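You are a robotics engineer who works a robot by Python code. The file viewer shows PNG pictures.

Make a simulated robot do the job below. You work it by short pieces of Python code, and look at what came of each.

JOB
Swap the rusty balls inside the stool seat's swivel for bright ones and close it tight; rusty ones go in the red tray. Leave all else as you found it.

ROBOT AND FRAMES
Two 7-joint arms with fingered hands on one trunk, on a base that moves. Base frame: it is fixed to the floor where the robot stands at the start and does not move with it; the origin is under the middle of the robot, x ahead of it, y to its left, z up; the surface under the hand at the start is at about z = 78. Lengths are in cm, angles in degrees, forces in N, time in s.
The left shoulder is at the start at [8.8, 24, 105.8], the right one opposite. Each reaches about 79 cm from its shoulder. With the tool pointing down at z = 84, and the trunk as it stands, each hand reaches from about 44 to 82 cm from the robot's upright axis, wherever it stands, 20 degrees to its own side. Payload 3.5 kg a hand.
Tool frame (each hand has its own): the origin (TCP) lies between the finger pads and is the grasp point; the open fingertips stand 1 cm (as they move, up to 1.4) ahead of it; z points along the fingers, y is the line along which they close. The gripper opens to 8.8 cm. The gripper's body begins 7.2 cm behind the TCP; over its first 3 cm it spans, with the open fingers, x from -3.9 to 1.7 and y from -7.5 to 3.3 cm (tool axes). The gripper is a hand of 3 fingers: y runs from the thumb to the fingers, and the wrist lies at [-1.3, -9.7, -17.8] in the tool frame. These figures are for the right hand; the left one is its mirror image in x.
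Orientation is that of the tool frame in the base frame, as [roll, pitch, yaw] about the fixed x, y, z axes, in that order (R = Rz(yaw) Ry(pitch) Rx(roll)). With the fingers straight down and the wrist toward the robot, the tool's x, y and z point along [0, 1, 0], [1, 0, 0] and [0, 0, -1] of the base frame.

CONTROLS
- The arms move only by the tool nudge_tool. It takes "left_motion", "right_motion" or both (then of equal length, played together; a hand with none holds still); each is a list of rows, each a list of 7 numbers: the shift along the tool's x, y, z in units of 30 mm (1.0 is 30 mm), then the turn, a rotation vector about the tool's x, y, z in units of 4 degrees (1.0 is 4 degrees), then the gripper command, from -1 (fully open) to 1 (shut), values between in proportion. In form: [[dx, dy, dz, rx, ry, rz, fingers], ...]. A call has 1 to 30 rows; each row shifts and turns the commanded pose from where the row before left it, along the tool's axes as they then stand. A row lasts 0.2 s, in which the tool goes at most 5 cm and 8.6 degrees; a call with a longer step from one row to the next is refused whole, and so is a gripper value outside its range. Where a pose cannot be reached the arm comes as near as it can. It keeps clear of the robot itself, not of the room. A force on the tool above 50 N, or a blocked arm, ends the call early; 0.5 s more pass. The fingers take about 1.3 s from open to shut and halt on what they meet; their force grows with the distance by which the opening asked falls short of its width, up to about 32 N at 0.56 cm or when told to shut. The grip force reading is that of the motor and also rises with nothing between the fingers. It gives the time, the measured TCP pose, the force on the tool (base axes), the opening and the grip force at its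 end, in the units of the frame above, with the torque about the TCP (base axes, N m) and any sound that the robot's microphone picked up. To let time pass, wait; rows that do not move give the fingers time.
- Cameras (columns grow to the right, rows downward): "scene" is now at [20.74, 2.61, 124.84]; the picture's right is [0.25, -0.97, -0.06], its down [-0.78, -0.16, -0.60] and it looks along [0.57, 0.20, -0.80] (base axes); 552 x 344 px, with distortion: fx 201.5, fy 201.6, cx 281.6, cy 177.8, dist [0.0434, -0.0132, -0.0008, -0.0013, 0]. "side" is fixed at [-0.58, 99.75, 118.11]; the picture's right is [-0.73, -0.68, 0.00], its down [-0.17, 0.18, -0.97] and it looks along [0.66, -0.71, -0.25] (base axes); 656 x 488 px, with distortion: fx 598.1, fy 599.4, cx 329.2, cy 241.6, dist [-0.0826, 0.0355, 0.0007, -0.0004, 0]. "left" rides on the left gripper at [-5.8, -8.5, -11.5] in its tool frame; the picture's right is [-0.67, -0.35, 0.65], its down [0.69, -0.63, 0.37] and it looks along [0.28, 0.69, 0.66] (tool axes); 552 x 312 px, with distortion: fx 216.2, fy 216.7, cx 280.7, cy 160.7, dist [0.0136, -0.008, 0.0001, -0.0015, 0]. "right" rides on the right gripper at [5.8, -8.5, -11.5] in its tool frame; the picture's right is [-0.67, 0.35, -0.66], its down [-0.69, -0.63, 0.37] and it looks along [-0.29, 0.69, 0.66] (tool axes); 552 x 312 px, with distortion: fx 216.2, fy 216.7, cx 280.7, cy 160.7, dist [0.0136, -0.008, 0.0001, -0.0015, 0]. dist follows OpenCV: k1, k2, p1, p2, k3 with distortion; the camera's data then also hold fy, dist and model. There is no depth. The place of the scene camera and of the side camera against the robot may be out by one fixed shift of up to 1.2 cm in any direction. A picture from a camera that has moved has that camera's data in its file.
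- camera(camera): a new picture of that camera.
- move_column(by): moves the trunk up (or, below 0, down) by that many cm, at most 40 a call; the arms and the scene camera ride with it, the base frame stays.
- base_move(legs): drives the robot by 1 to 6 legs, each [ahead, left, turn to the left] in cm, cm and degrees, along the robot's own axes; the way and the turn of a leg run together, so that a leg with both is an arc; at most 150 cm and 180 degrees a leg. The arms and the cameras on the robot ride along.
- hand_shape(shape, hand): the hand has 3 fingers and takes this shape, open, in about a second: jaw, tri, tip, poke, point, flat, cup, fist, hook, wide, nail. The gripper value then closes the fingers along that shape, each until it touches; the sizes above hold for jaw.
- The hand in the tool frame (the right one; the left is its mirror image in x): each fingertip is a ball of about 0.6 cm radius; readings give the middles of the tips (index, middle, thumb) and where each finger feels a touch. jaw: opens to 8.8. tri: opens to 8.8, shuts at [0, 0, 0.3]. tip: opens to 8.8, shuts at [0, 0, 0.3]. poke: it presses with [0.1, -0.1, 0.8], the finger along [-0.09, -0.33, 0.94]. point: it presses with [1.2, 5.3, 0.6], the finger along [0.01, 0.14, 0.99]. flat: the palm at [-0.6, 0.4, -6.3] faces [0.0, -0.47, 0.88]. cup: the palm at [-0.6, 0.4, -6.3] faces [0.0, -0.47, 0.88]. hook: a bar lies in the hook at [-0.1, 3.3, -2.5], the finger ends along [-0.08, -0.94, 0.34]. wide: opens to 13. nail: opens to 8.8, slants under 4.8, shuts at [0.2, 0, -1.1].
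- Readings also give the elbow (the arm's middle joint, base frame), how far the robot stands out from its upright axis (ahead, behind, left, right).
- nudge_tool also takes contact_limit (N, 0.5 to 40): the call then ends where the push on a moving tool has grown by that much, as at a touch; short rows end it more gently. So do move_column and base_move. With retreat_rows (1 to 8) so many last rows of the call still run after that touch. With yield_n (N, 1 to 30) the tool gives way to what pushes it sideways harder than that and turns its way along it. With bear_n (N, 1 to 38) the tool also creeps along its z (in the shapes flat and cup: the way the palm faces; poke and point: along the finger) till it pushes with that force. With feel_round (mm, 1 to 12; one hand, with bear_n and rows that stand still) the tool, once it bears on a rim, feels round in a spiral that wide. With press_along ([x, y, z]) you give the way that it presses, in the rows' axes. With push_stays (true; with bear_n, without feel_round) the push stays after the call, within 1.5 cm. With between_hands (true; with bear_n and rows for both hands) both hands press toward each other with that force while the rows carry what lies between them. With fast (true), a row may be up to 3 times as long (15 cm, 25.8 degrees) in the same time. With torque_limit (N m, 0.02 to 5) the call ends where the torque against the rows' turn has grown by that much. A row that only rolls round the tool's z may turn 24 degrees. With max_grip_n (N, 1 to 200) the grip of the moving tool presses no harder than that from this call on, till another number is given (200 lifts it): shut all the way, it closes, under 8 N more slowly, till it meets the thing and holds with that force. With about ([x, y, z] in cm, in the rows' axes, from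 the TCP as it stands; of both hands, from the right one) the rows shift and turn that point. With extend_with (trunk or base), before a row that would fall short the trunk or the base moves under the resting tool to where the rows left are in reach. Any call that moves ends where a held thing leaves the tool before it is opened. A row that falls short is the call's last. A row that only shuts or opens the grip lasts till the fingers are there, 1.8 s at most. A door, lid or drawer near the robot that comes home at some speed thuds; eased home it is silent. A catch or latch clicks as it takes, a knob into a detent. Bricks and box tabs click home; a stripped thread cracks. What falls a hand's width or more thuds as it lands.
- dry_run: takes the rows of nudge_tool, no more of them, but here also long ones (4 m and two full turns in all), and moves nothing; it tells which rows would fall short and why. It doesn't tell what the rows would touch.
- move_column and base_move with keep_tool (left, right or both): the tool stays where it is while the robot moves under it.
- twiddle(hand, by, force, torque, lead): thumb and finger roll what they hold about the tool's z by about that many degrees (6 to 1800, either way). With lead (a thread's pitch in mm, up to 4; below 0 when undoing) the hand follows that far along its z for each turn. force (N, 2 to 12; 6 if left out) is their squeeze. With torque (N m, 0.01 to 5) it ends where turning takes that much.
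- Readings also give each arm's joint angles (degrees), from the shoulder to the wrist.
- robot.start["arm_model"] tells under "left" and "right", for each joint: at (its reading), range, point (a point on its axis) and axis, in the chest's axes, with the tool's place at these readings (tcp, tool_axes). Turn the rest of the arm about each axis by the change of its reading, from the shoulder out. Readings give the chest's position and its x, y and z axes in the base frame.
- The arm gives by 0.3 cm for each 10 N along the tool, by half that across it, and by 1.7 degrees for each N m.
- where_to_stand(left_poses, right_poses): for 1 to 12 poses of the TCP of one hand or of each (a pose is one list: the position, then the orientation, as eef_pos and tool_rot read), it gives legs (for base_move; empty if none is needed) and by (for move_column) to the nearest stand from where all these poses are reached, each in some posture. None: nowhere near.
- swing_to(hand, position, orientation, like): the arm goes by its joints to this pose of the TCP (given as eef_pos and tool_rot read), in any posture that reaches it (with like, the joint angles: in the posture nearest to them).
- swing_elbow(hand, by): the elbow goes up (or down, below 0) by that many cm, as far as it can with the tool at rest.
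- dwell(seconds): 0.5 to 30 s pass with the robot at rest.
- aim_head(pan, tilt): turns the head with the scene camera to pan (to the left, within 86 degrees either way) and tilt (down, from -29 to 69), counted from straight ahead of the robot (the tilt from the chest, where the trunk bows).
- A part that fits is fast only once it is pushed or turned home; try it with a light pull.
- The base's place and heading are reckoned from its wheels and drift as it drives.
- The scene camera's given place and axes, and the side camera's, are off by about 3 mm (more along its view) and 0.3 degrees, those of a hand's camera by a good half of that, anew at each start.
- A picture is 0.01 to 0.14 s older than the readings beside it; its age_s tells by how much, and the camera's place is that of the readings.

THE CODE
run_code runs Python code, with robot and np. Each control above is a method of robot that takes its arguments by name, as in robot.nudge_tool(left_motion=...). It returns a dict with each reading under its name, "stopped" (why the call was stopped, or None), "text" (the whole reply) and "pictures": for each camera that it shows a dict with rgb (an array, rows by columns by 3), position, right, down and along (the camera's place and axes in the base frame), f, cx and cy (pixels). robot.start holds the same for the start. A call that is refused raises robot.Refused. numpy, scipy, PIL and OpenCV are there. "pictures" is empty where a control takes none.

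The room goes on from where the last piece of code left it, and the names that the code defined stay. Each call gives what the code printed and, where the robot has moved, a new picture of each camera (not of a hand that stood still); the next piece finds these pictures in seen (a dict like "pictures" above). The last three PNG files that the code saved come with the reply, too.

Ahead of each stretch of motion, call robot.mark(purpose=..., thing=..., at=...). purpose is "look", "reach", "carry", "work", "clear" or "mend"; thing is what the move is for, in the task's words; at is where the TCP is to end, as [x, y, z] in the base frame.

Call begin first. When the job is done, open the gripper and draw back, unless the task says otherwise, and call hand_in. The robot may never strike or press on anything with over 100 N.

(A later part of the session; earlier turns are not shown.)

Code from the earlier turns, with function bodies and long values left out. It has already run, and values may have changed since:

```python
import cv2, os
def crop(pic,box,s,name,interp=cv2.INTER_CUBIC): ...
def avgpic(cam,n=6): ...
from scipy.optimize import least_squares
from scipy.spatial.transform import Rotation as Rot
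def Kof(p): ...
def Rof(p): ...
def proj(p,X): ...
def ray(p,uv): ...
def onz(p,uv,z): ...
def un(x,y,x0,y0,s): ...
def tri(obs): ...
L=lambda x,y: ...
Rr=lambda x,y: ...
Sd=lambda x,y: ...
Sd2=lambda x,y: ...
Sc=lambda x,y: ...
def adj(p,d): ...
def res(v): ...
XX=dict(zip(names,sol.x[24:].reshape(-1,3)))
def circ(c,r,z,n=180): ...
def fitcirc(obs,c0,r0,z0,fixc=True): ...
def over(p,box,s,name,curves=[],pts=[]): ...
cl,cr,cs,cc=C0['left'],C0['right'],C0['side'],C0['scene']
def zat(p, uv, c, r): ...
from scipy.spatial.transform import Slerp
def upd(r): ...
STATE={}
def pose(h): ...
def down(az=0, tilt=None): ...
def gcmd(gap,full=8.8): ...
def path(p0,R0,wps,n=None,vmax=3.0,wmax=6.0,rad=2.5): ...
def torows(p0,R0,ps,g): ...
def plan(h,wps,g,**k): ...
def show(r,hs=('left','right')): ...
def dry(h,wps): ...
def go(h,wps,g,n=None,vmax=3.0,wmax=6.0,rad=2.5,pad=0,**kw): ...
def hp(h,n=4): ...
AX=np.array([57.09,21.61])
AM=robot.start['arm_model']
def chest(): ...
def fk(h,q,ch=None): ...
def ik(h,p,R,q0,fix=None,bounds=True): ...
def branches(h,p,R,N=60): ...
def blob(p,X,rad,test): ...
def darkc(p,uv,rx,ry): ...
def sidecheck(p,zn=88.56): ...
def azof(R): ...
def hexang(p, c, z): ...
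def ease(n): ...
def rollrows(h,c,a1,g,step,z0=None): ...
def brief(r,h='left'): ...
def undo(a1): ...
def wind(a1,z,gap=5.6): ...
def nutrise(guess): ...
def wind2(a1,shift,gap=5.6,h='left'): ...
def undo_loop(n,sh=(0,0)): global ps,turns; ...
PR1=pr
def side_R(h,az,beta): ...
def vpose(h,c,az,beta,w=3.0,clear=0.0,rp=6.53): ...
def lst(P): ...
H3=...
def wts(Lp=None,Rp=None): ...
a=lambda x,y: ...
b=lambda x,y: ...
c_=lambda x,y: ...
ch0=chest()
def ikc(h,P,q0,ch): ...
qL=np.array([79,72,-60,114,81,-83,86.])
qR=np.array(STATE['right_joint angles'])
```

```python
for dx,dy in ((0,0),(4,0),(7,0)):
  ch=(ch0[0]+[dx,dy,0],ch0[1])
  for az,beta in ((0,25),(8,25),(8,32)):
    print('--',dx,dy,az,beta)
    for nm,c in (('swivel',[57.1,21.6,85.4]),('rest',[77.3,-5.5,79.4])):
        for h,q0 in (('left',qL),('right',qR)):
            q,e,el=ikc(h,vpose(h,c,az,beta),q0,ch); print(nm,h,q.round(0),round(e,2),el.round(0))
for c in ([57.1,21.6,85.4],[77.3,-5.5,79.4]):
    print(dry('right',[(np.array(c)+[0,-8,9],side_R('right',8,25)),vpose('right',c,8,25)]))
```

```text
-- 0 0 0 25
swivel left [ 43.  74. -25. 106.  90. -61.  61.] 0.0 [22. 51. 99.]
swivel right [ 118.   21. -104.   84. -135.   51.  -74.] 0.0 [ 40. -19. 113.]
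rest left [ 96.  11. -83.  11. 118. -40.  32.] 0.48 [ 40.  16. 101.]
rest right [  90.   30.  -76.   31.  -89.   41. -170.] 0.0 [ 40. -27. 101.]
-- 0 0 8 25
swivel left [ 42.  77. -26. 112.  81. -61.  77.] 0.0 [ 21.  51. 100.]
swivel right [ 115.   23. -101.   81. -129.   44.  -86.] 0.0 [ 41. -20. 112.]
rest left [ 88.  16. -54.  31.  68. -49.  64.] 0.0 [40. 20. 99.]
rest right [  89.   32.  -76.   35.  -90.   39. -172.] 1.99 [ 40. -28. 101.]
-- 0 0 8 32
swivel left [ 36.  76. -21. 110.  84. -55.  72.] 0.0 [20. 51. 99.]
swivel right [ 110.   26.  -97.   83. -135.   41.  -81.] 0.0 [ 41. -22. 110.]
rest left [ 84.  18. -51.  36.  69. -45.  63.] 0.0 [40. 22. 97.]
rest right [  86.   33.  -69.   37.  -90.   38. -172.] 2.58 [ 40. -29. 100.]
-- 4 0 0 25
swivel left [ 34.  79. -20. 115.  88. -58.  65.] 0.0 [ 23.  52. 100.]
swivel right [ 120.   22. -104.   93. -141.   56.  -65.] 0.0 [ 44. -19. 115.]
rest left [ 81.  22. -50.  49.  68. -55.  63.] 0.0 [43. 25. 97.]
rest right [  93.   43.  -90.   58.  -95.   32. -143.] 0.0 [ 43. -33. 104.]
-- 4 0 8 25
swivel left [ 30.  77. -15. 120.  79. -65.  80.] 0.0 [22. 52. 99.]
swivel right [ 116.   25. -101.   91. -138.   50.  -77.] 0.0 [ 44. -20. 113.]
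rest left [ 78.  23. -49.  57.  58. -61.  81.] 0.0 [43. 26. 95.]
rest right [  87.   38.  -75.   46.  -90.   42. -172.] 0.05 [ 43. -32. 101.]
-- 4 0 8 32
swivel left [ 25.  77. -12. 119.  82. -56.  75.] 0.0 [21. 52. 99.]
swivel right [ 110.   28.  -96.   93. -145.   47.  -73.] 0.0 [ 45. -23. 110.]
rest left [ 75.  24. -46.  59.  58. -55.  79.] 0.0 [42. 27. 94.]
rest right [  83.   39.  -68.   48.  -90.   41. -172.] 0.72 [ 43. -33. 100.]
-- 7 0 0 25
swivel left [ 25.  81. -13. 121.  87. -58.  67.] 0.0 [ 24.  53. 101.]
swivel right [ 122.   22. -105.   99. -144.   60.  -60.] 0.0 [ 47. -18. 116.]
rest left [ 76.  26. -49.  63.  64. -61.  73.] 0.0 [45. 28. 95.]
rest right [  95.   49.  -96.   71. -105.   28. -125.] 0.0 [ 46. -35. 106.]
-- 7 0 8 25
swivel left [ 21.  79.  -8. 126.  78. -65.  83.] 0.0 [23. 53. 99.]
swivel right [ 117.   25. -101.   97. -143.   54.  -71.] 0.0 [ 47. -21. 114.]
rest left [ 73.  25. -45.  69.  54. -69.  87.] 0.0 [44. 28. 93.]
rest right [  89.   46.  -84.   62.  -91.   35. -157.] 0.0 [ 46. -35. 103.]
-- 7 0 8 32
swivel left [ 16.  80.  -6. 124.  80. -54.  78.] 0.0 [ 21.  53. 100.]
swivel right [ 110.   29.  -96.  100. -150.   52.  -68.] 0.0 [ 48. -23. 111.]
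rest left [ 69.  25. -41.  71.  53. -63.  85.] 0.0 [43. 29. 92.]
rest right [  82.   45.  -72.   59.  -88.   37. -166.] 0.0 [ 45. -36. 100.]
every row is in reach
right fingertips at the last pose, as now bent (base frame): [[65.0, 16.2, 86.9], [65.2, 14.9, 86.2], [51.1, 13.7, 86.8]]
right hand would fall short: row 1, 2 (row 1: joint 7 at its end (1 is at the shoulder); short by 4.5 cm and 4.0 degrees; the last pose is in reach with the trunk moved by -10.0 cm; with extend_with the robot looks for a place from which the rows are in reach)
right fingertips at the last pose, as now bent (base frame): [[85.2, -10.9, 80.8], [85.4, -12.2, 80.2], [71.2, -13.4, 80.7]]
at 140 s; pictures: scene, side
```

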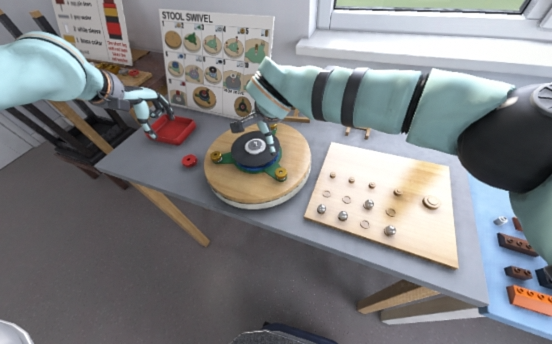

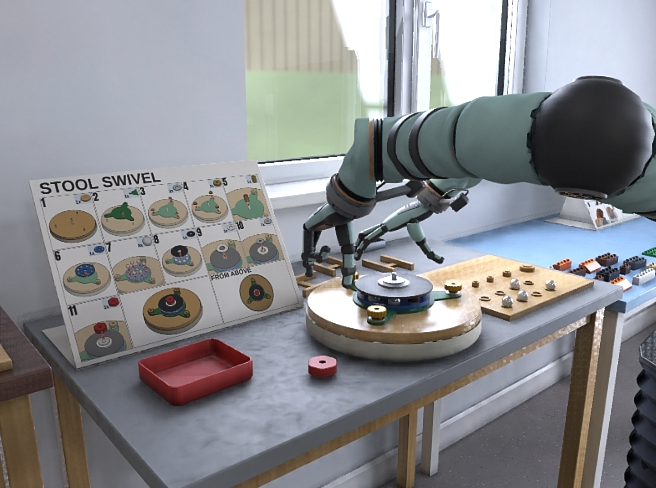

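```python
robot.mark(purpose='reach',thing='dark top plate of the swivel (stand nearer for both hands)',at=[65.5,19,88.3])
r=upd(robot.base_move(legs=[[7,0,0]])); show(r)
print(STATE['robot x, y, heading'],STATE['chest position'],STATE['left_joint angles'],STATE['right_joint angles'])
```

```text
t 141.2 stopped: None
left [59.97, 42.91, 93.12] [-179.9, -0.1, 89.7] F [0.0, 0.3, -0.6] T [0.0, -0.02, -0.01] gap 5.87 grip 0.1 [[0.03, 3.32, 0.22], [0.66, -0.32, -3.98], [0.06, -3.56, 0.36]]
right [65.34, 19.08, 88.18] [179.9, -0.1, 123.2] F [-0.3, -0.5, -0.6] T [-0.01, -0.02, -0.06] gap 12.99 grip 0.1 [[0.51, 7.18, -1.21], [-0.99, 7.1, -1.13], [0.06, -7.1, -1.28]]
[7.13, 0.05, 0.0] [11.79, 0.25, 106.48] [66.1, 106.8, -54.0, 109.5, 101.5, -56.5, 45.4] [112.1, 10.8, -84.1, 61.4, -125.8, 64.9, -147.2]
at 141 s; pictures: scene, right, left, side
```

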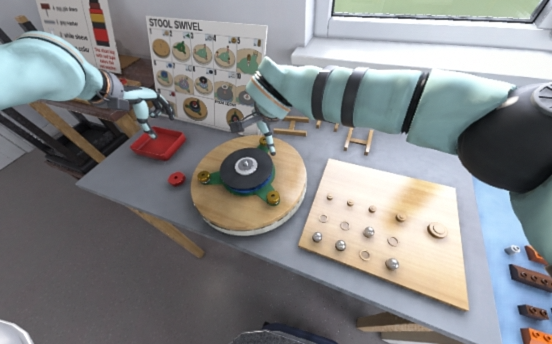

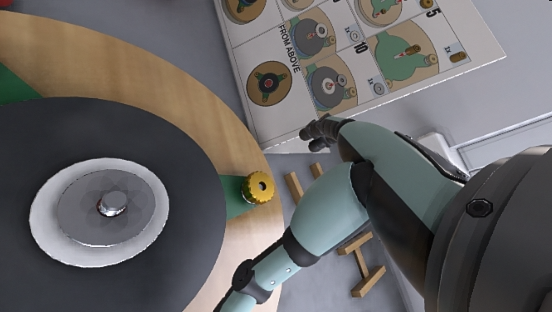

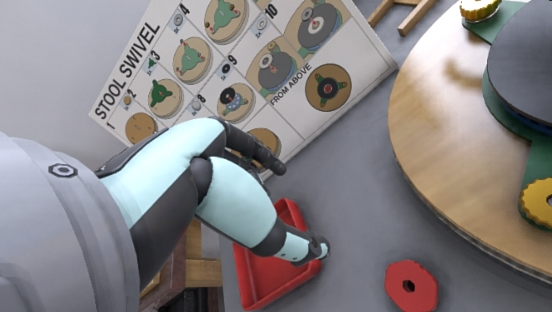

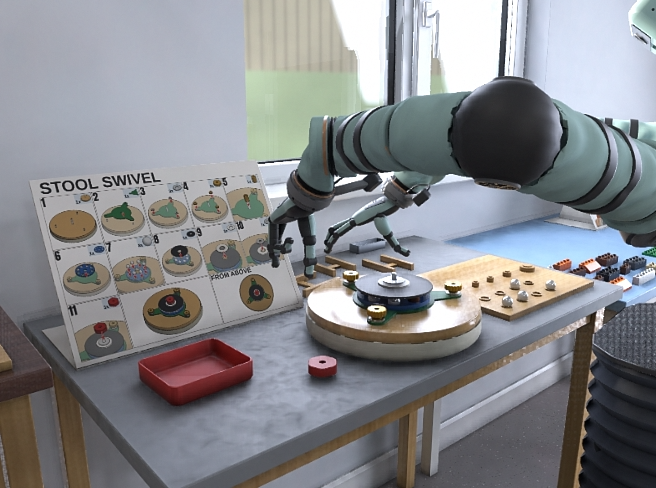

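```python
pr=hp('right'); PR2=pr
over(pr,(20,145,180,275),9,'a.png')
a=lambda x,y:un(x,y,20,145,9)
uv=blob(pr,XX['yfar'],7,lambda c:c[...,0]<110); print('yfar',onz(pr,uv,85.25))
def dry2(Ls,Rs):
    kw={}
    for h,S in (('left',Ls),('right',Rs)):
        p,R=pose(h); kw[h+'_motion']=torows(p,R,S,0)
    return robot.dry_run(**kw)['text'].split('\n')
cs_=[[57.1,21.6,90],[57.1,21.6,85.4],[57.1,21.6,90],[66,10,90],[77.5,-5.5,88],[77.5,-5.5,79.4]]
for az,beta in ((0,25),(-5,25),(0,30)):
    print(az,beta,[l for l in dry2([vpose('left',c,az,beta) for c in cs_],[vpose('right',c,az,beta) for c in cs_]) if 'fingertips' not in l])
```

```text
yfar [67.88 20.6  85.25]
0 25 ['every row is in reach']
-5 25 ['every row is in reach']
0 30 ['every row is in reach']
at 141 s; pictures: scene, side, a.png
```

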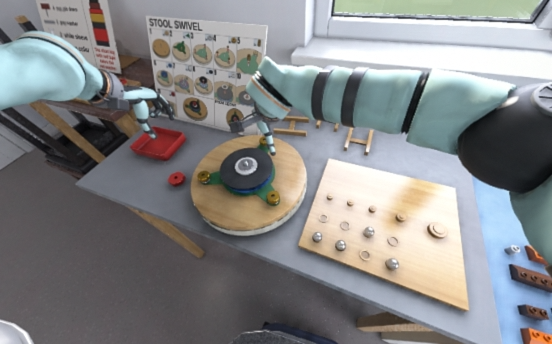

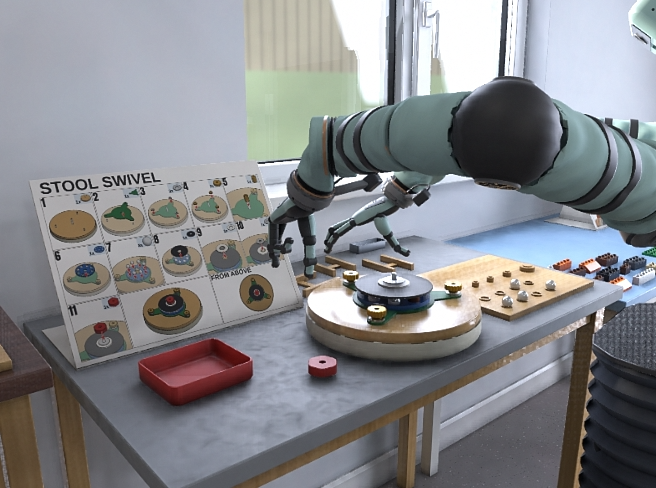

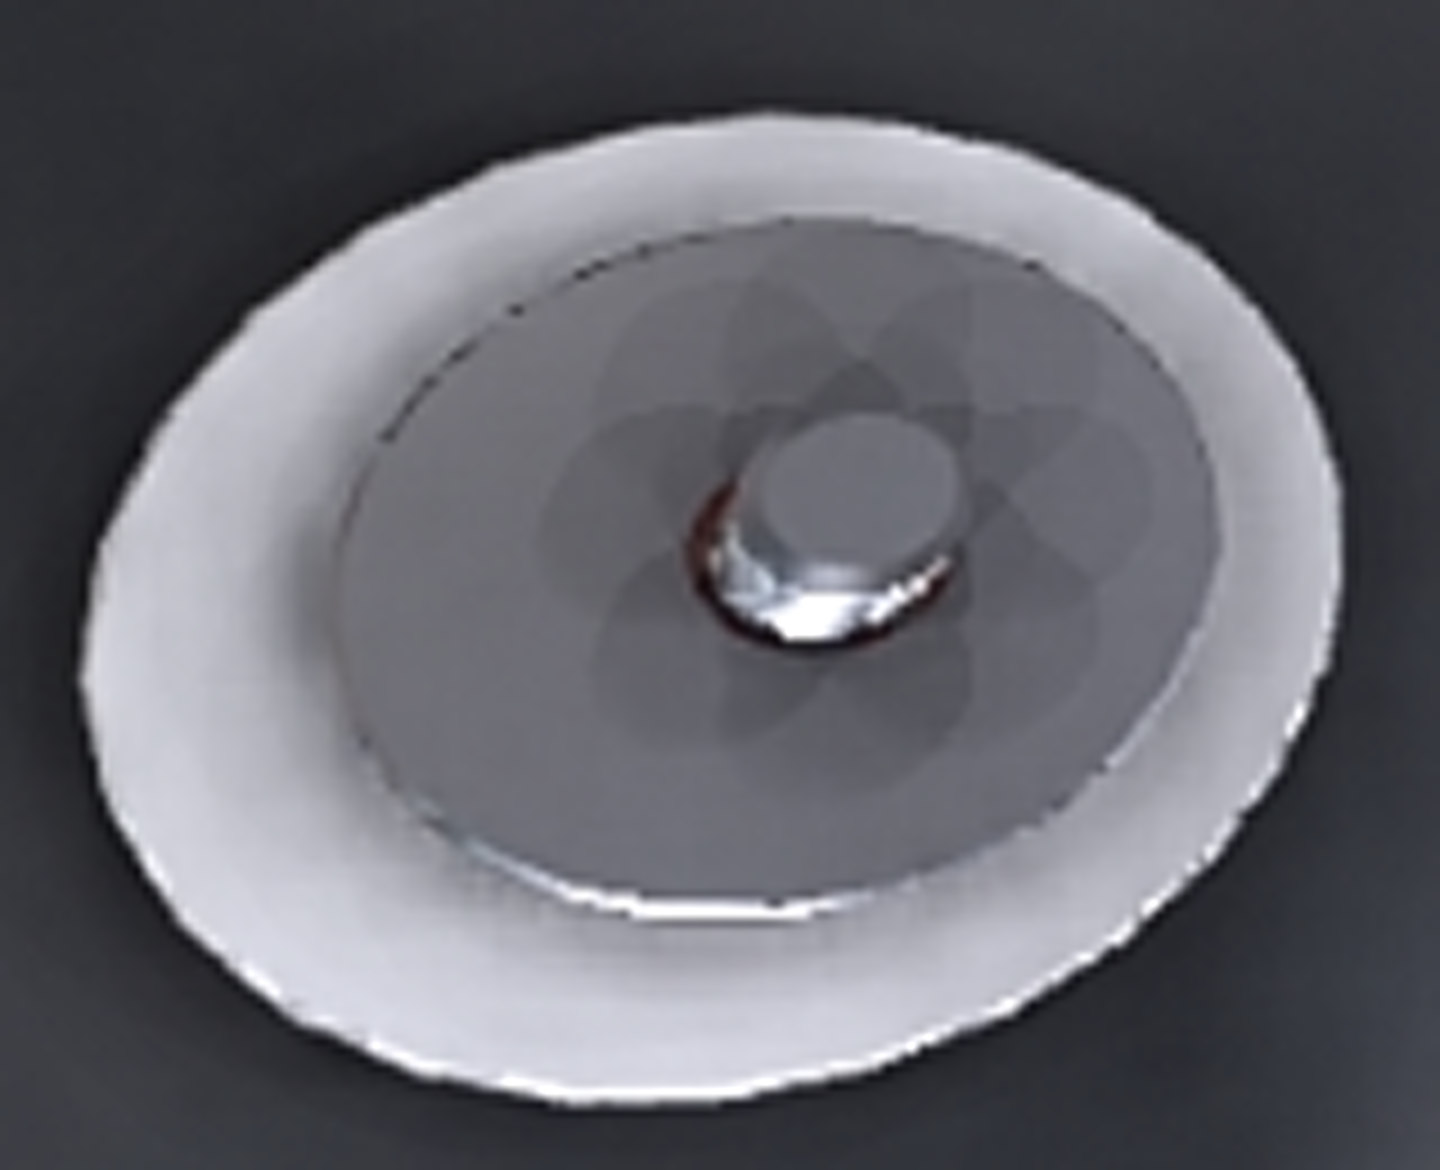

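```python
BETA=25; W=2.85; GV=0.0
CH=np.array([57.2,21.75,88.3])
PR_,PL_=vpose('right',CH,0,BETA,W,1.0),vpose('left',CH,0,BETA,W,1.0)
robot.mark(purpose='reach',thing='dark top plate of the swivel',at=[float(x) for x in PR_[0]])
r=upd(robot.hand_shape(shape='tip',hand='right'))
r=go('right',[(np.array([61,15.5,90.5]),Slerp([0,1],Rot.concatenate([pose('right')[1],PR_[1]]))(0.6)),PR_],GV,wmax=6)
robot.mark(purpose='reach',thing='dark top plate of the swivel',at=[float(x) for x in PL_[0]])
qg,e,el=ikc('left',PL_,np.array([45,78,-30,120,87,-58,67.]),chest()); qg,e=ik('left',PL_[0],PL_[1],qg,fix=103); print(qg,e)
qa=np.array(STATE['left_joint angles']); tr=np.array([fk('left',qa+(qg-qa)*t)[0] for t in np.linspace(0,1,11)]); print(tr)
```

```text
t 144.3 stopped: None
right [57.26, 14.09, 88.44] [180.0, -25.0, 89.8] F [0.0, -0.4, -0.1] T [-0.02, 0.0, -0.04] gap 4.28 grip 0.0 [[0.04, 2.78, 0.3], [-0.78, -0.29, -3.98], [0.04, -2.84, 0.35]]
  | right joints allow a turn about the tool's z of: [300.0, -180.0]
[ 25.05  85.3   -9.46 119.97  93.5  -58.06  64.7 ] 7.805224554396772e-06
[[59.55 42.8  93.45]
 [59.72 40.81 92.59]
 [59.75 38.9  91.78]
 [59.66 37.11 91.04]
 [59.47 35.45 90.37]
 [59.2  33.94 89.81]
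 [58.87 32.61 89.36]
 [58.48 31.48 89.01]
 [58.07 30.55 88.77]
 [57.64 29.85 88.62]
 [57.2  29.39 88.57]]
at 144 s; pictures: scene, right, side
```

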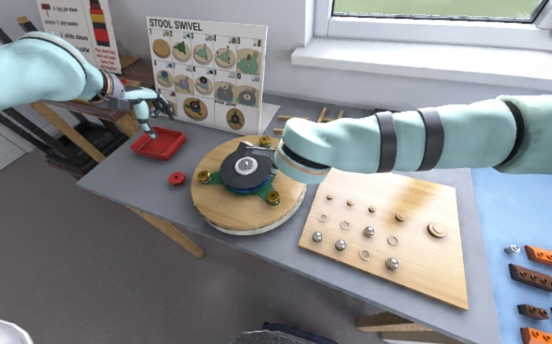

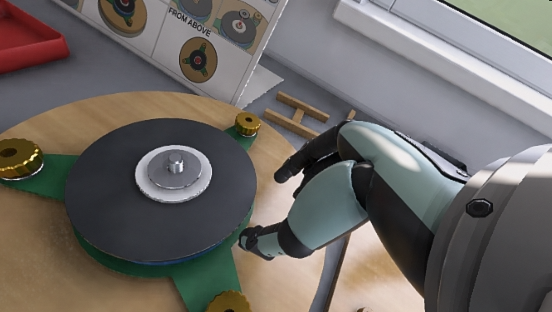

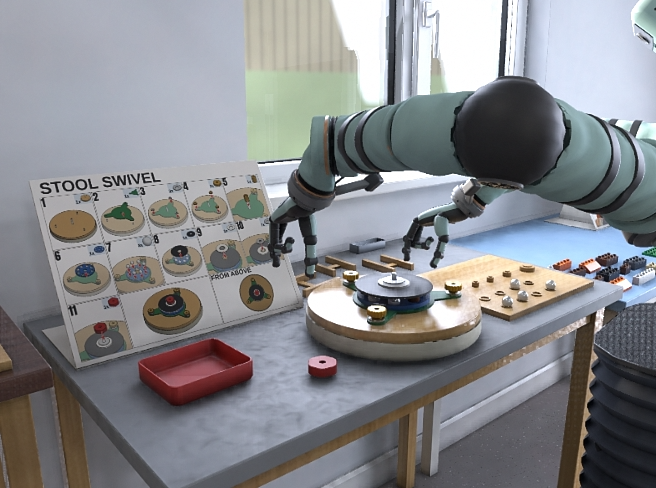

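```python
r=upd(robot.swing_to(hand='left',position=lst(PL_)[:3],orientation=lst(PL_)[3:],like=[float(x) for x in qg])); show(r)
print(STATE['left_joint angles'],STATE['right_joint angles'])
HL,HR=hp('left'),hp('right')
cv=[circ(AX,6.55,85.87),circ(AX,2.72,86.25),circ(AX,1.8,86.55),circ(AX,.34,87.85)]
def tips(h):
    p,R=pose(h); return [p+R.apply(t) for t in STATE[h+'_fingertips']]
over(HL,(220,70,552,312),4.5,'a.png',cv,[XX[k] for k in('yfar','yleft','yright')]+tips('left')[::2])
over(HR,(0,70,332,312),4.5,'b.png',cv,[XX[k] for k in('yfar','yleft','yright')]+tips('right')[::2])
```

```text
t 145.9 stopped: None
left [57.28, 29.39, 88.43] [179.9, 25.1, 90.0] F [0.2, -0.2, 0.4] T [-0.04, 0.0, 0.02] gap 5.87 grip 0.0 [[0.03, 3.32, 0.22], [0.66, -0.32, -3.98], [0.06, -3.56, 0.36]]
right [57.28, 14.08, 88.44] [-179.9, -24.9, 89.9] F [-1.0, 0.6, 0.0] T [0.02, -0.02, 0.02] gap 4.28 grip 0.0 [[0.04, 2.78, 0.3], [-0.78, -0.29, -3.98], [0.04, -2.84, 0.35]]
[24.5, 87.8, -9.2, 120.9, 94.0, -55.9, 65.0] [105.6, 27.2, -81.7, 103.0, -155.6, 81.8, -85.4]
at 146 s; pictures: scene, left, side, a.png, b.png
```

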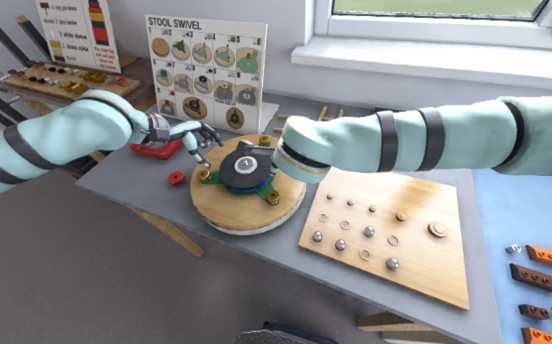

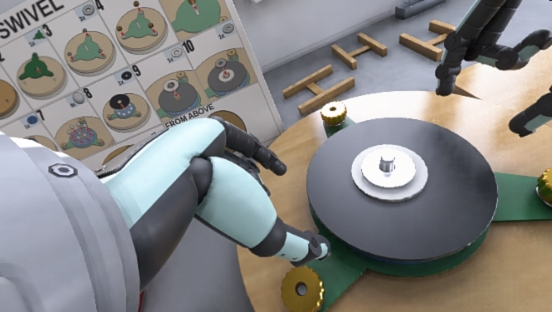

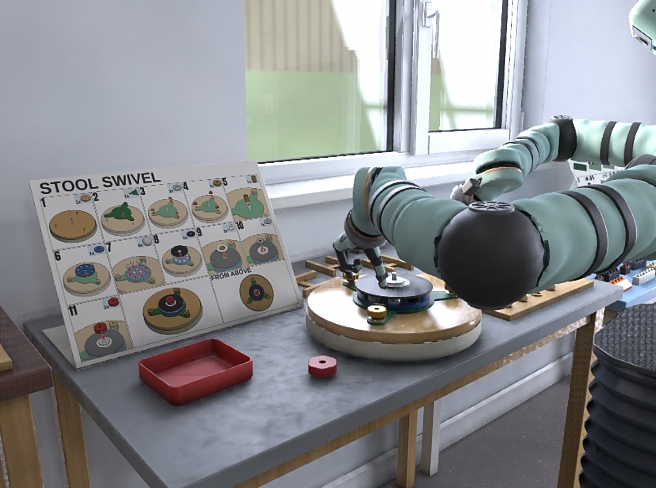

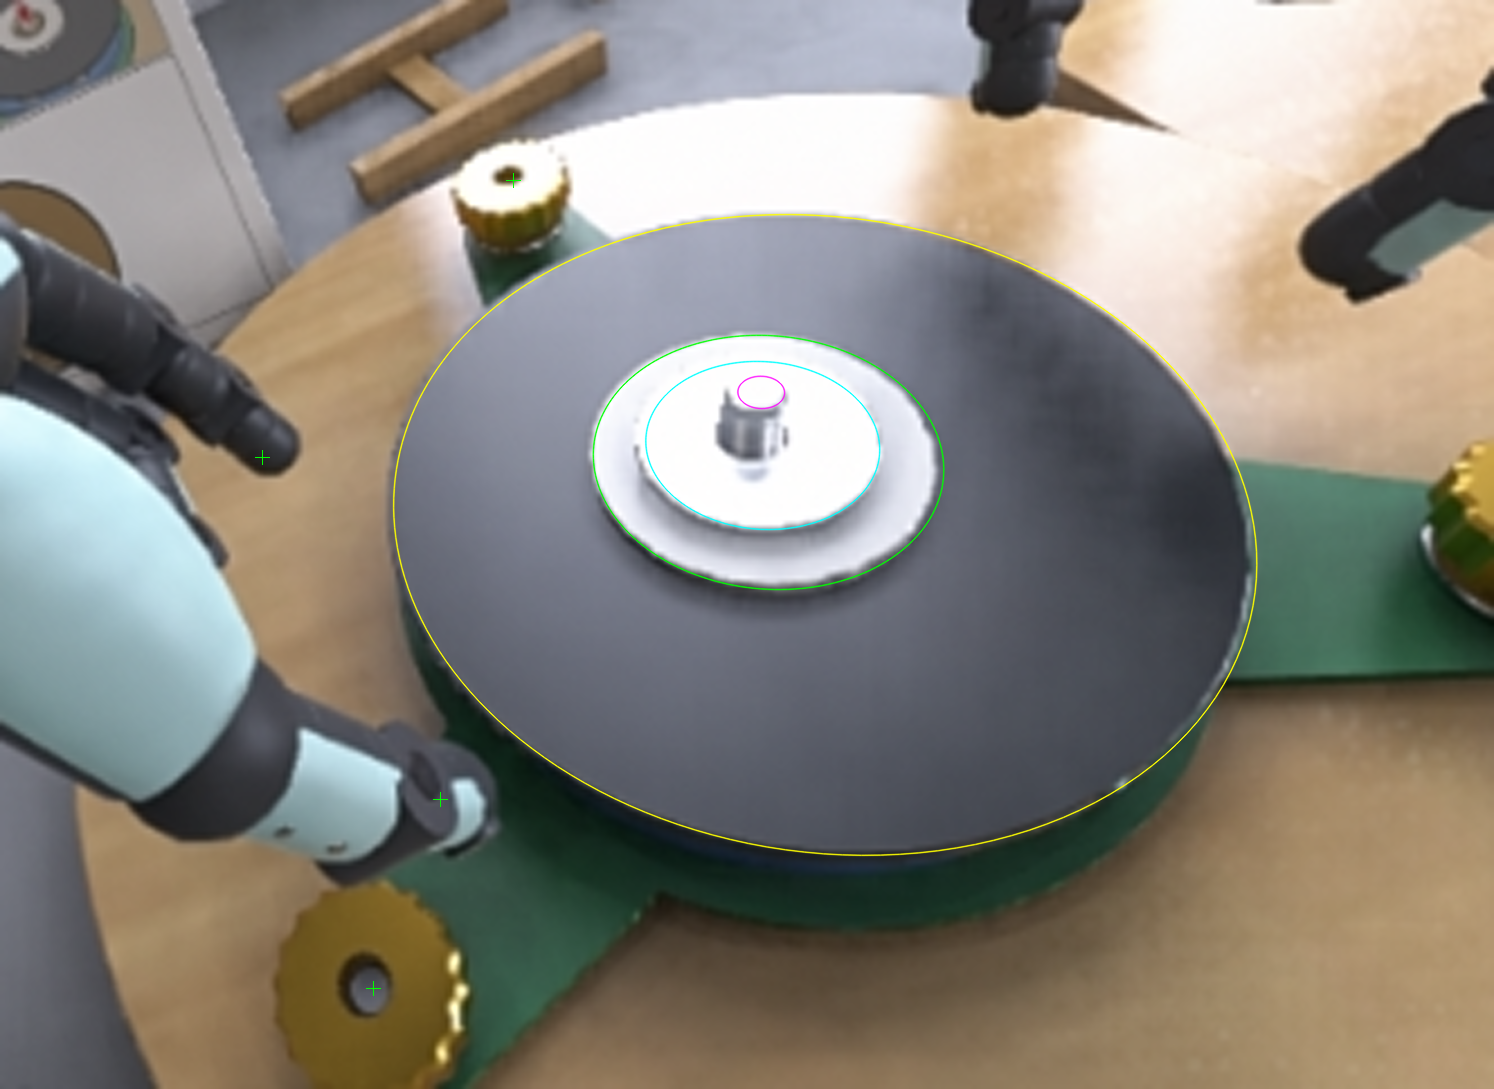

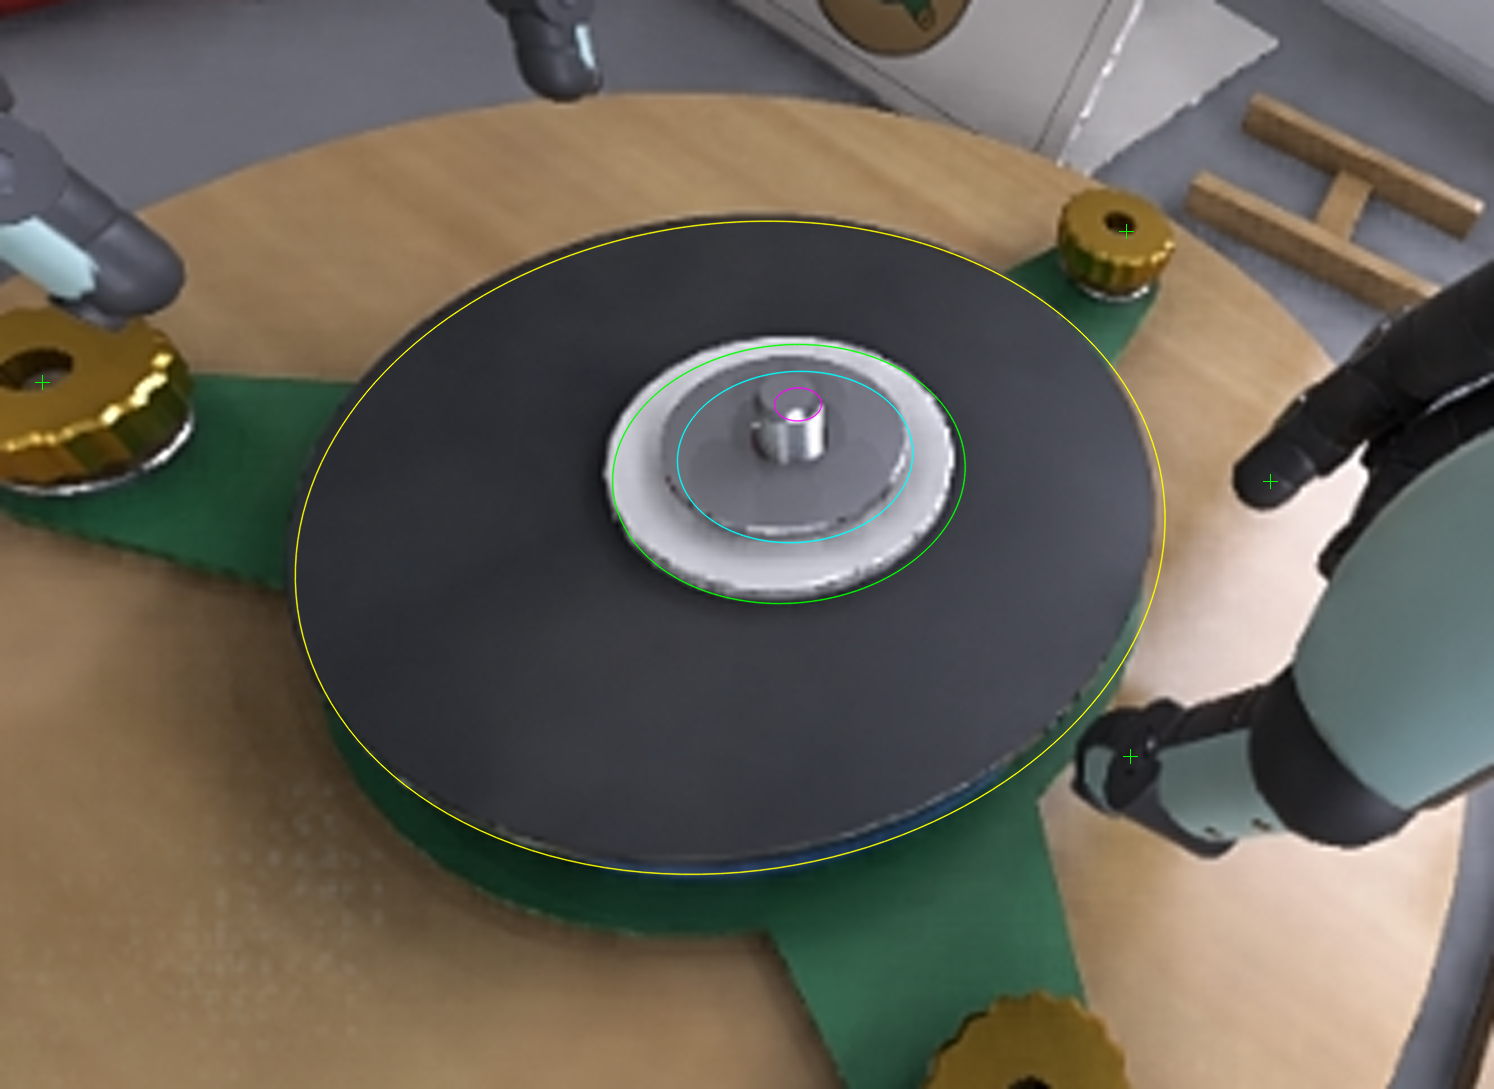

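```python
def edgepts(p,c,r,z,angs,k=3.0,pol=0):
    im=cv2.GaussianBlur(p['rgb'].astype(np.float32),(0,0),0.5); H,Wd=im.shape[:2]; out=[]
    ts=np.arange(-k,k+.01,0.125)
    for a in angs:
        d=np.array([np.cos(np.radians(a)),np.sin(np.radians(a)),0]); X=np.r_[c[:2],z]+r*d; t=np.array([-d[1],d[0],0])
        uv=proj(p,[X,X+0.01*t,X+0.01*d]); tg=uv[1]-uv[0]; n=np.array([tg[1],-tg[0]]); n/=np.linalg.norm(n)
        if n@(uv[2]-uv[0])<0: n=-n
        if not(k+2<uv[0][0]<Wd-k-2 and k+2<uv[0][1]<H-k-2): continue
        S=(uv[0]+ts[:,None]*n).astype(np.float32)
        v=cv2.remap(im,S[None,:,0],S[None,:,1],cv2.INTER_CUBIC)[0]
        dv=v[8:]-v[:-8]; g=np.linalg.norm(dv,axis=1) if pol==0 else pol*dv.mean(1)
        i=np.argmax(g)
        if g[i]<8 or i==0 or i==len(g)-1: continue
        lo,hi=max(0,i-5),min(len(g),i+6); w=np.clip(g[lo:hi]-0.7*g[i],0,None)
        out.append((a,uv[0]+n*(w@ts[4:-4][lo:hi]/w.sum()),n))
    return out
def farangs(p,c,half=100,step=3):
    v=np.array(c[:2])-p['position'][:2]; a0=np.degrees(np.arctan2(v[1],v[0])); return np.arange(a0-half,a0+half+.1,step)
def fitdisc(p,c,r,z,free='xy',half=110,k=3.0,pol=0,angs=None):
    v=np.array([c[0],c[1],z,r],float); idx=['xyzr'.index(ch) for ch in free]
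    for it in range(3):
        E=edgepts(p,v[:2],v[3],v[2],farangs(p,v[:2],half) if angs is None else angs,k if it==0 else 1.6,pol)
        A=np.radians([e[0] for e in E]); U=np.array([e[1] for e in E]); N=np.array([e[2] for e in E])
        def f(x):
            w=v.copy(); w[idx]=x
            X=np.stack([w[0]+w[3]*np.cos(A),w[1]+w[3]*np.sin(A),np.full(len(A),w[2])],1)
            return ((proj(p,X)-U)*N).sum(1)
        s=least_squares(f,v[idx],loss='cauchy',f_scale=0.25); v[idx]=s.x
    return v,len(E),round(float(np.median(np.abs(s.fun))),2)
np.set_printoptions(precision=3)
for nm,p in (('L',HL),('R',HR),('R2',PR2),('R1',PR1)):
    print(nm,'plate',fitdisc(p,[57.2,21.72],6.55,85.87,'xyr',half=115,k=4))
    print(nm,'white',fitdisc(p,[57.2,21.72],2.72,86.25,'xyr',half=180,k=4,pol=-1))
    if nm!='L': print(nm,'steel',fitdisc(p,[57.25,21.78],1.82,86.6,'xyr',half=130,k=3,pol=1))
```

```text
L plate (array([57.189, 21.68 , 85.87 ,  6.573]), 76, 0.14)
L white (array([57.171, 21.642, 86.25 ,  2.686]), 121, 0.14)
R plate (array([57.163, 21.859, 85.87 ,  6.536]), 73, 0.1)
R white (array([57.178, 21.859, 86.25 ,  2.68 ]), 115, 0.14)
R steel (array([57.188, 21.911, 86.6  ,  1.866]), 77, 0.14)
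R2 plate (array([57.198, 21.837, 85.87 ,  6.53 ]), 59, 0.09)
R2 white (array([57.204, 21.838, 86.25 ,  2.671]), 121, 0.1)
R2 steel (array([57.207, 21.877, 86.6  ,  1.877]), 81, 0.16)
R1 plate (array([57.107, 21.753, 85.87 ,  6.494]), 67, 0.1)
R1 white (array([57.122, 21.734, 86.25 ,  2.662]), 120, 0.12)
R1 steel (array([57.08 , 21.73 , 86.6  ,  1.918]), 85, 0.11)
at 146 s; pictures: none, as the robot has not moved
```

```python
def two(wl,wr,g,n,pad=0,**kw):
    gl,gr=(g,g) if not isinstance(g,tuple) else g
    L_=plan('left',wl,gl,n=n); R_=plan('right',wr,gr,n=n)
    L_+=[[0]*6+[gl]]*pad; R_+=[[0]*6+[gr]]*pad
    r=upd(robot.nudge_tool(left_motion=L_,right_motion=R_,**kw)); rep2(r); return r
def rep2(r):
    print('t',r['time'],r['stopped'])
    for h in('left','right'):
        print(' ',h,r[h+'_eef_pos'],r[h+'_tool_rot'],'F',r.get(h+'_mean force',r[h+'_wrist_force']),'T',r[h+'_ft_torque'],'tips',r[h+'_fingertips'][::2],'touch',r.get(h+'_touch'))
    for k in r:
        if 'sound' in k or 'hear' in k: print(k,r[k])
def shift2(dl,dr,n,g=0.0,pad=0,**kw):
    (pl_,Rl),(pr_,Rr2)=pose('left'),pose('right')
    return two([(pl_+np.array(dl),Rl)],[(pr_+np.array(dr),Rr2)],g,n,pad,**kw)
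CL=np.array([57.22,21.68,85.42]); CR=np.array([57.2,21.85,85.42])
r=two([vpose('left',CL,0,BETA,W,0.65,6.55)],[vpose('right',CR,0,BETA,W,0.65,6.55)],GV,5,pad=1)
print([t for t in tips('left')[::2]],[t for t in tips('right')[::2]])
```

```text
t 147.2 None
  left [57.09, 29.05, 85.82] [179.9, 25.0, 89.8] F [-0.5, -0.1, 0.3] T [0.01, -0.02, -0.01] tips [[0.02, 2.54, 0.28], [0.02, -2.8, 0.26]] touch None
  right [57.11, 14.75, 85.83] [-179.9, -24.9, 89.9] F [0.0, 0.1, -0.5] T [0.03, 0.01, -0.02] tips [[0.04, 2.78, 0.3], [0.04, -2.84, 0.35]] touch None
[array([59.63 , 28.943, 85.562]), array([54.29 , 28.966, 85.571])] [array([59.89, 14.91, 85.57]), array([54.27 , 14.937, 85.534])]
at 147 s; pictures: scene, right, left, side
```

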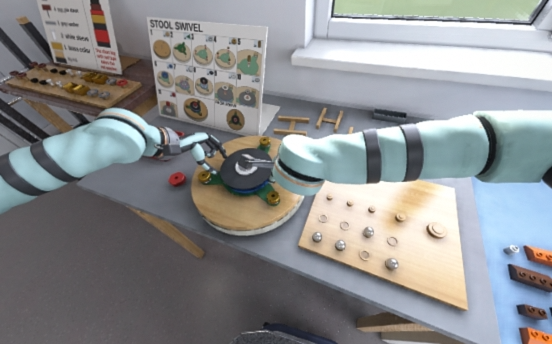

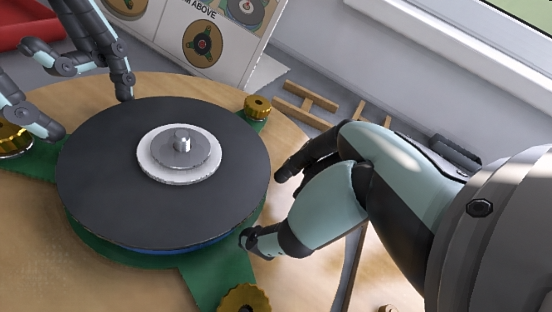

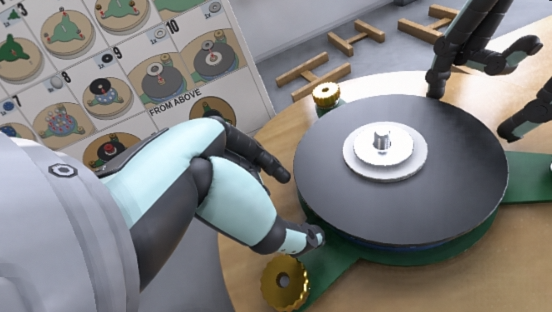

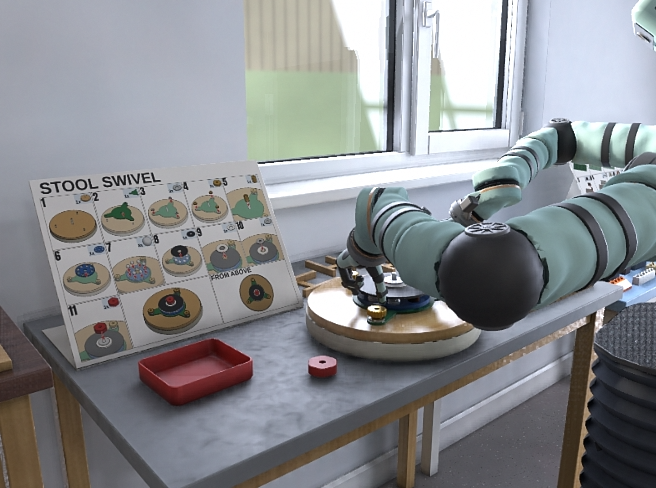

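```python
HL,HR=hp('left'),hp('right')
fl=fitdisc(HL,[57.2,21.7],6.55,85.87,'xyz',half=125,k=4); fr=fitdisc(HR,[57.2,21.8],6.55,85.87,'xyz',half=125,k=4); print(fl,fr)
print(fitdisc(HL,[57.2,21.7],6.55,85.87,'xy',half=125,k=4),fitdisc(HR,[57.2,21.8],6.55,85.87,'xy',half=125,k=4))
def sph(p,X,r=0.6):
    v=np.array(X)-p['position']; d=np.linalg.norm(v); v/=d; a=np.cross(v,[0,0,1.]); a/=np.linalg.norm(a); b=np.cross(v,a); t=np.linspace(0,2*np.pi,60)
    return np.array(X)-v*r*r/d+r*np.sqrt(1-(r/d)**2)*(np.cos(t)[:,None]*a+np.sin(t)[:,None]*b)
T=tips('left')[::2]+tips('right')[::2]
over(HL,(240,50,552,290),5,'a.png',[sph(HL,t) for t in T]+[circ(fl[0],6.55,fl[0][2])])
over(HR,(0,50,312,290),5,'b.png',[sph(HR,t) for t in T]+[circ(fr[0],6.55,fr[0][2])])
```

```text
(array([57.405, 21.666, 86.012,  6.55 ]), 81, 0.18) (array([57.064, 21.91 , 85.736,  6.55 ]), 79, 0.11)
(array([57.482, 21.506, 85.87 ,  6.55 ]), 71, 0.21) (array([56.923, 21.779, 85.87 ,  6.55 ]), 68, 0.18)
at 147 s; pictures: a.png, b.png
```

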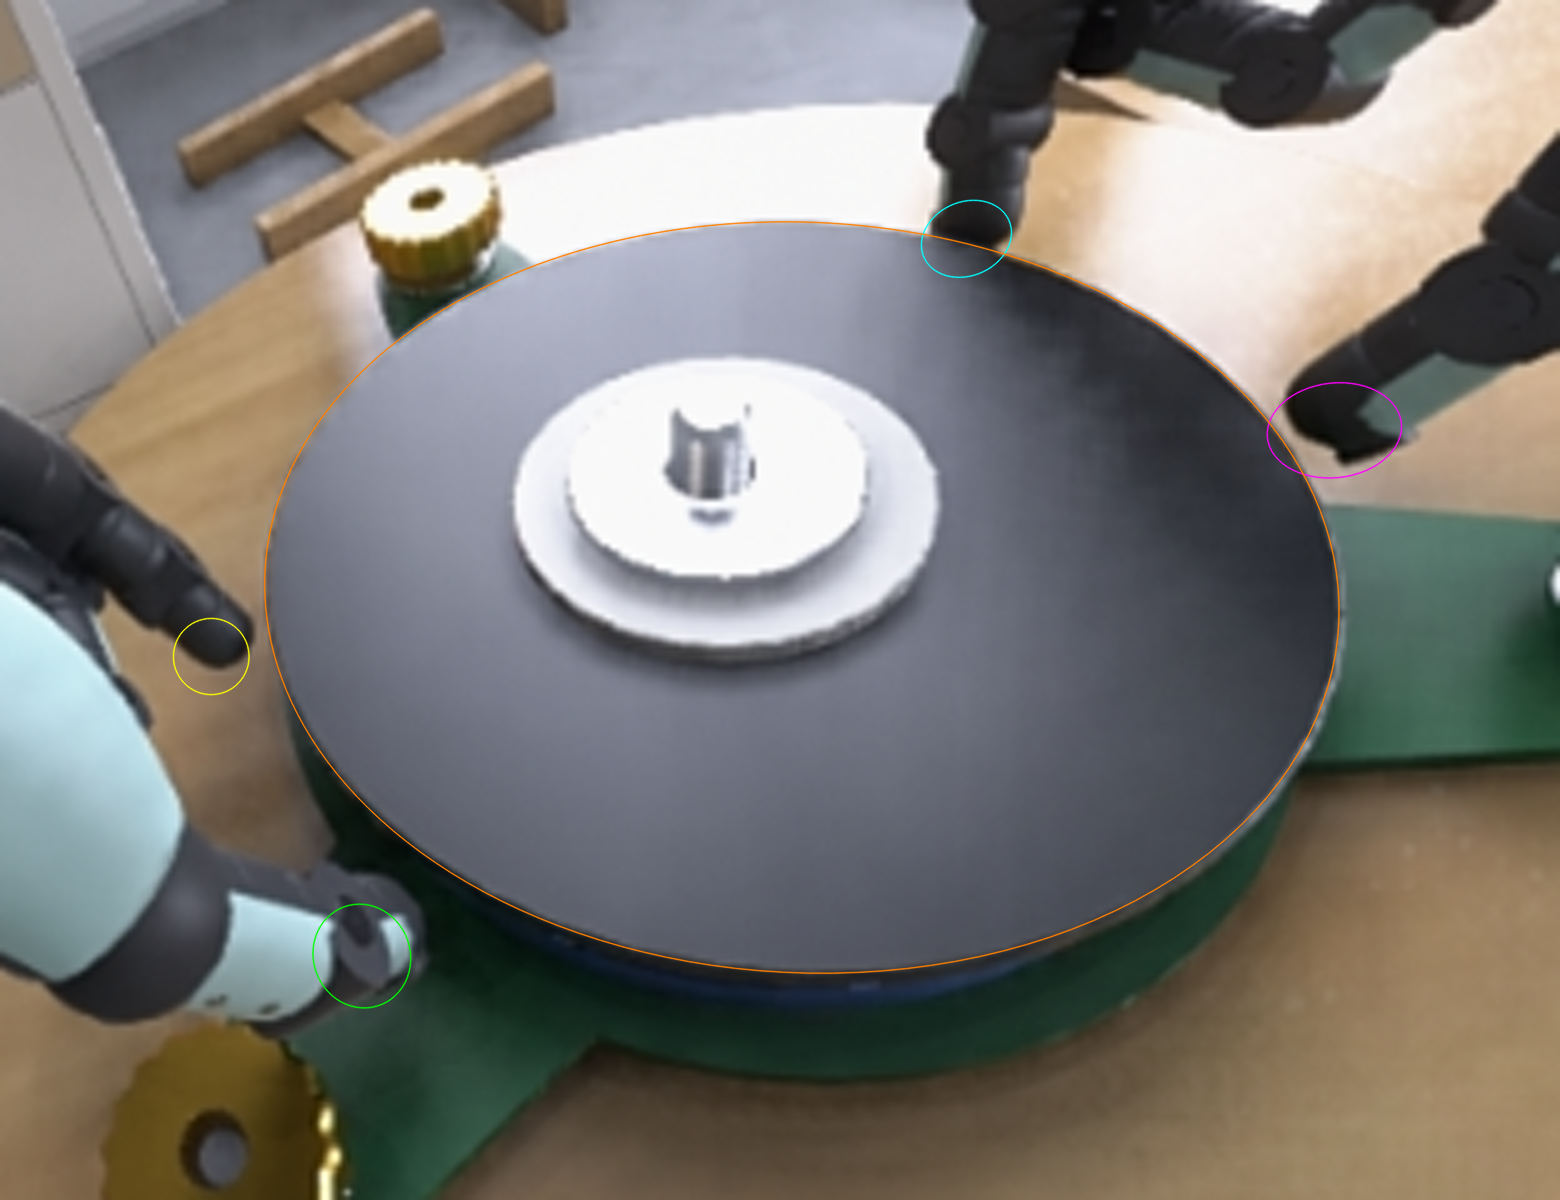

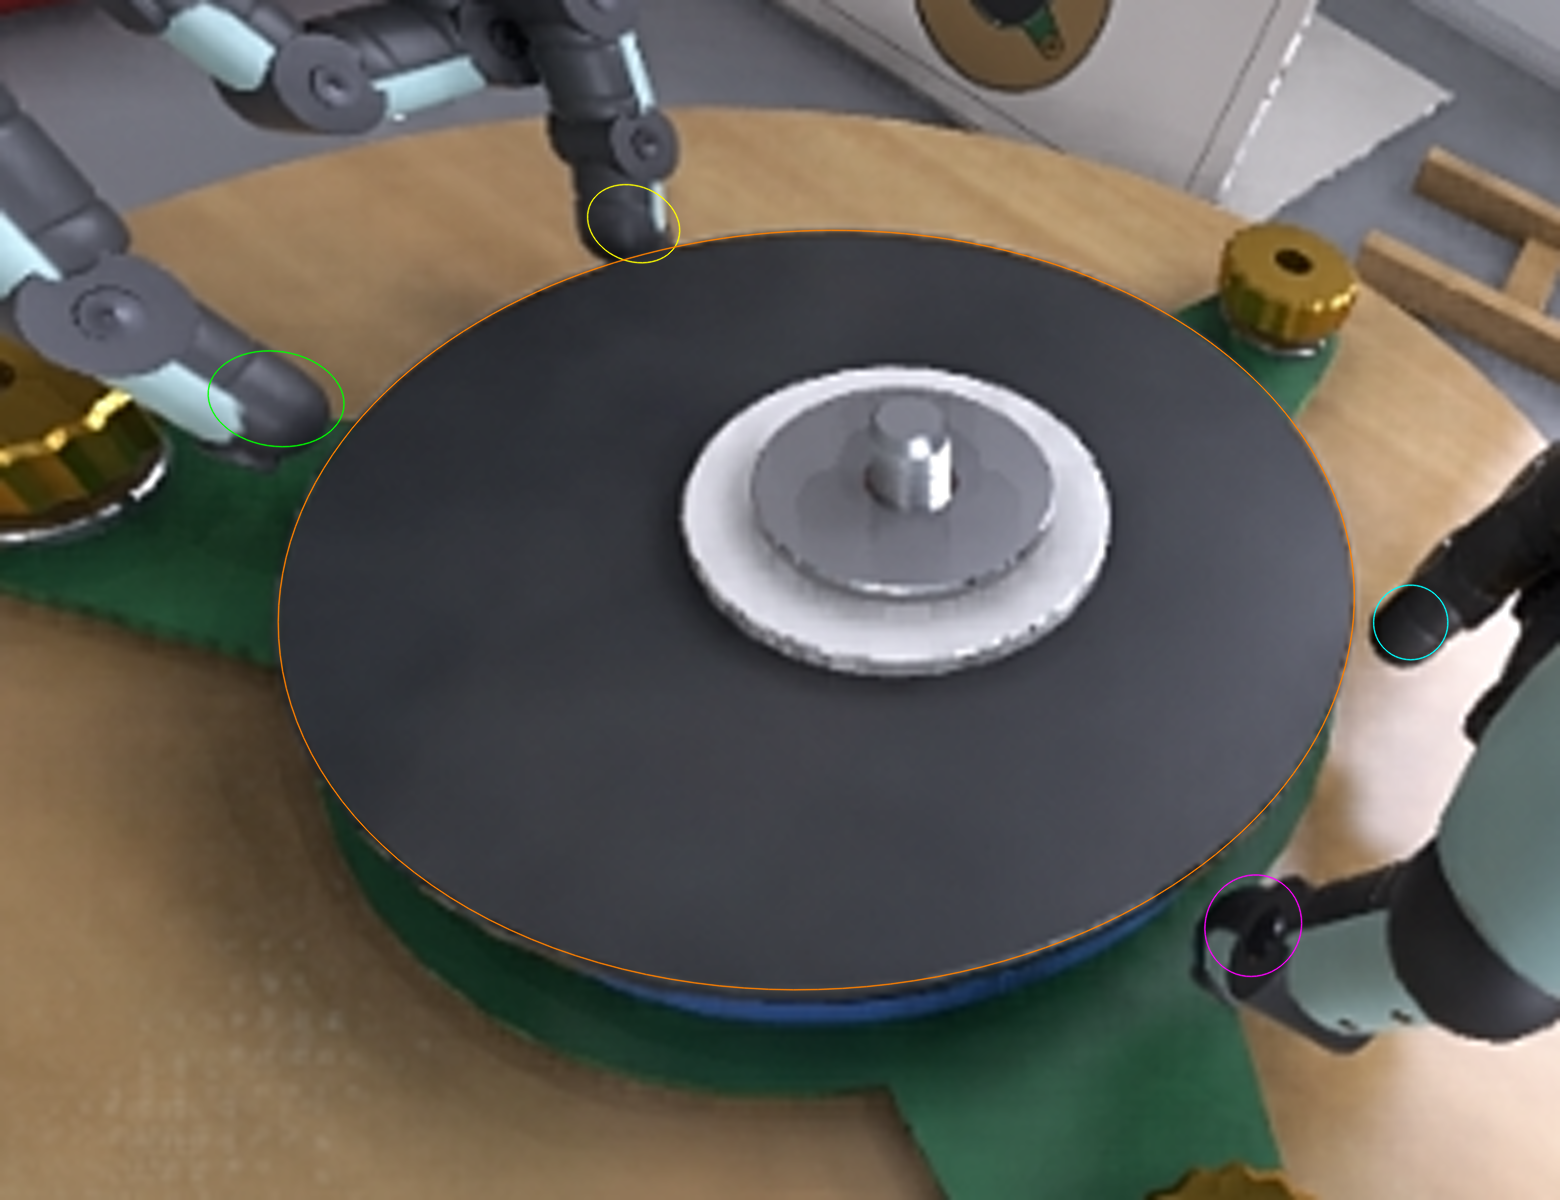

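```python
TRUE=np.array([57.2,21.75,85.87])
def reg(p,f): q=dict(p); q['position']=p['position']-(f[:3]-TRUE); return q
gl,gr=reg(HL,fl[0]),reg(HR,fr[0])
a=lambda x,y:un(x,y,240,50,5); b=lambda x,y:un(x,y,0,50,5)
for nm,u,v in (('Lindex',a(216,631),b(621,223)),('Lthumb',a(375,935),b(268,405)),('Rindex',a(977,213),b(1408,627)),('Rthumb',a(1346,410),b(1248,932))):
    X=tri([(gl,u),(gr,v)]); print(nm,X,'r %.2f'%np.linalg.norm(X[:2]-TRUE[:2]),(proj(gl,X)[0]-u).round(1),(proj(gr,X)[0]-v).round(1))
print('by readings',[t-(fl[0][:3]-TRUE) for t in tips('left')[::2]],[t-(fr[0][:3]-TRUE) for t in tips('right')[::2]])
```

```text
Lindex [59.522 28.769 85.814] r 7.39 [-0.1 -0.2] [-0.1  0.2]
Lthumb [54.212 28.783 85.671] r 7.64 [-0.7 -1.4] [-1.2  1.1]
Rindex [59.811 14.745 85.76 ] r 7.48 [-0.2 -0.4] [-0.2  0.4]
Rthumb [54.227 14.789 85.578] r 7.57 [-1.2 -1.2] [-0.8  1.4]
by readings [array([59.425, 29.027, 85.42 ]), array([54.085, 29.05 , 85.429])] [array([60.026, 14.75 , 85.704]), array([54.406, 14.777, 85.668])]
at 147 s; pictures: none, as the robot has not moved
```

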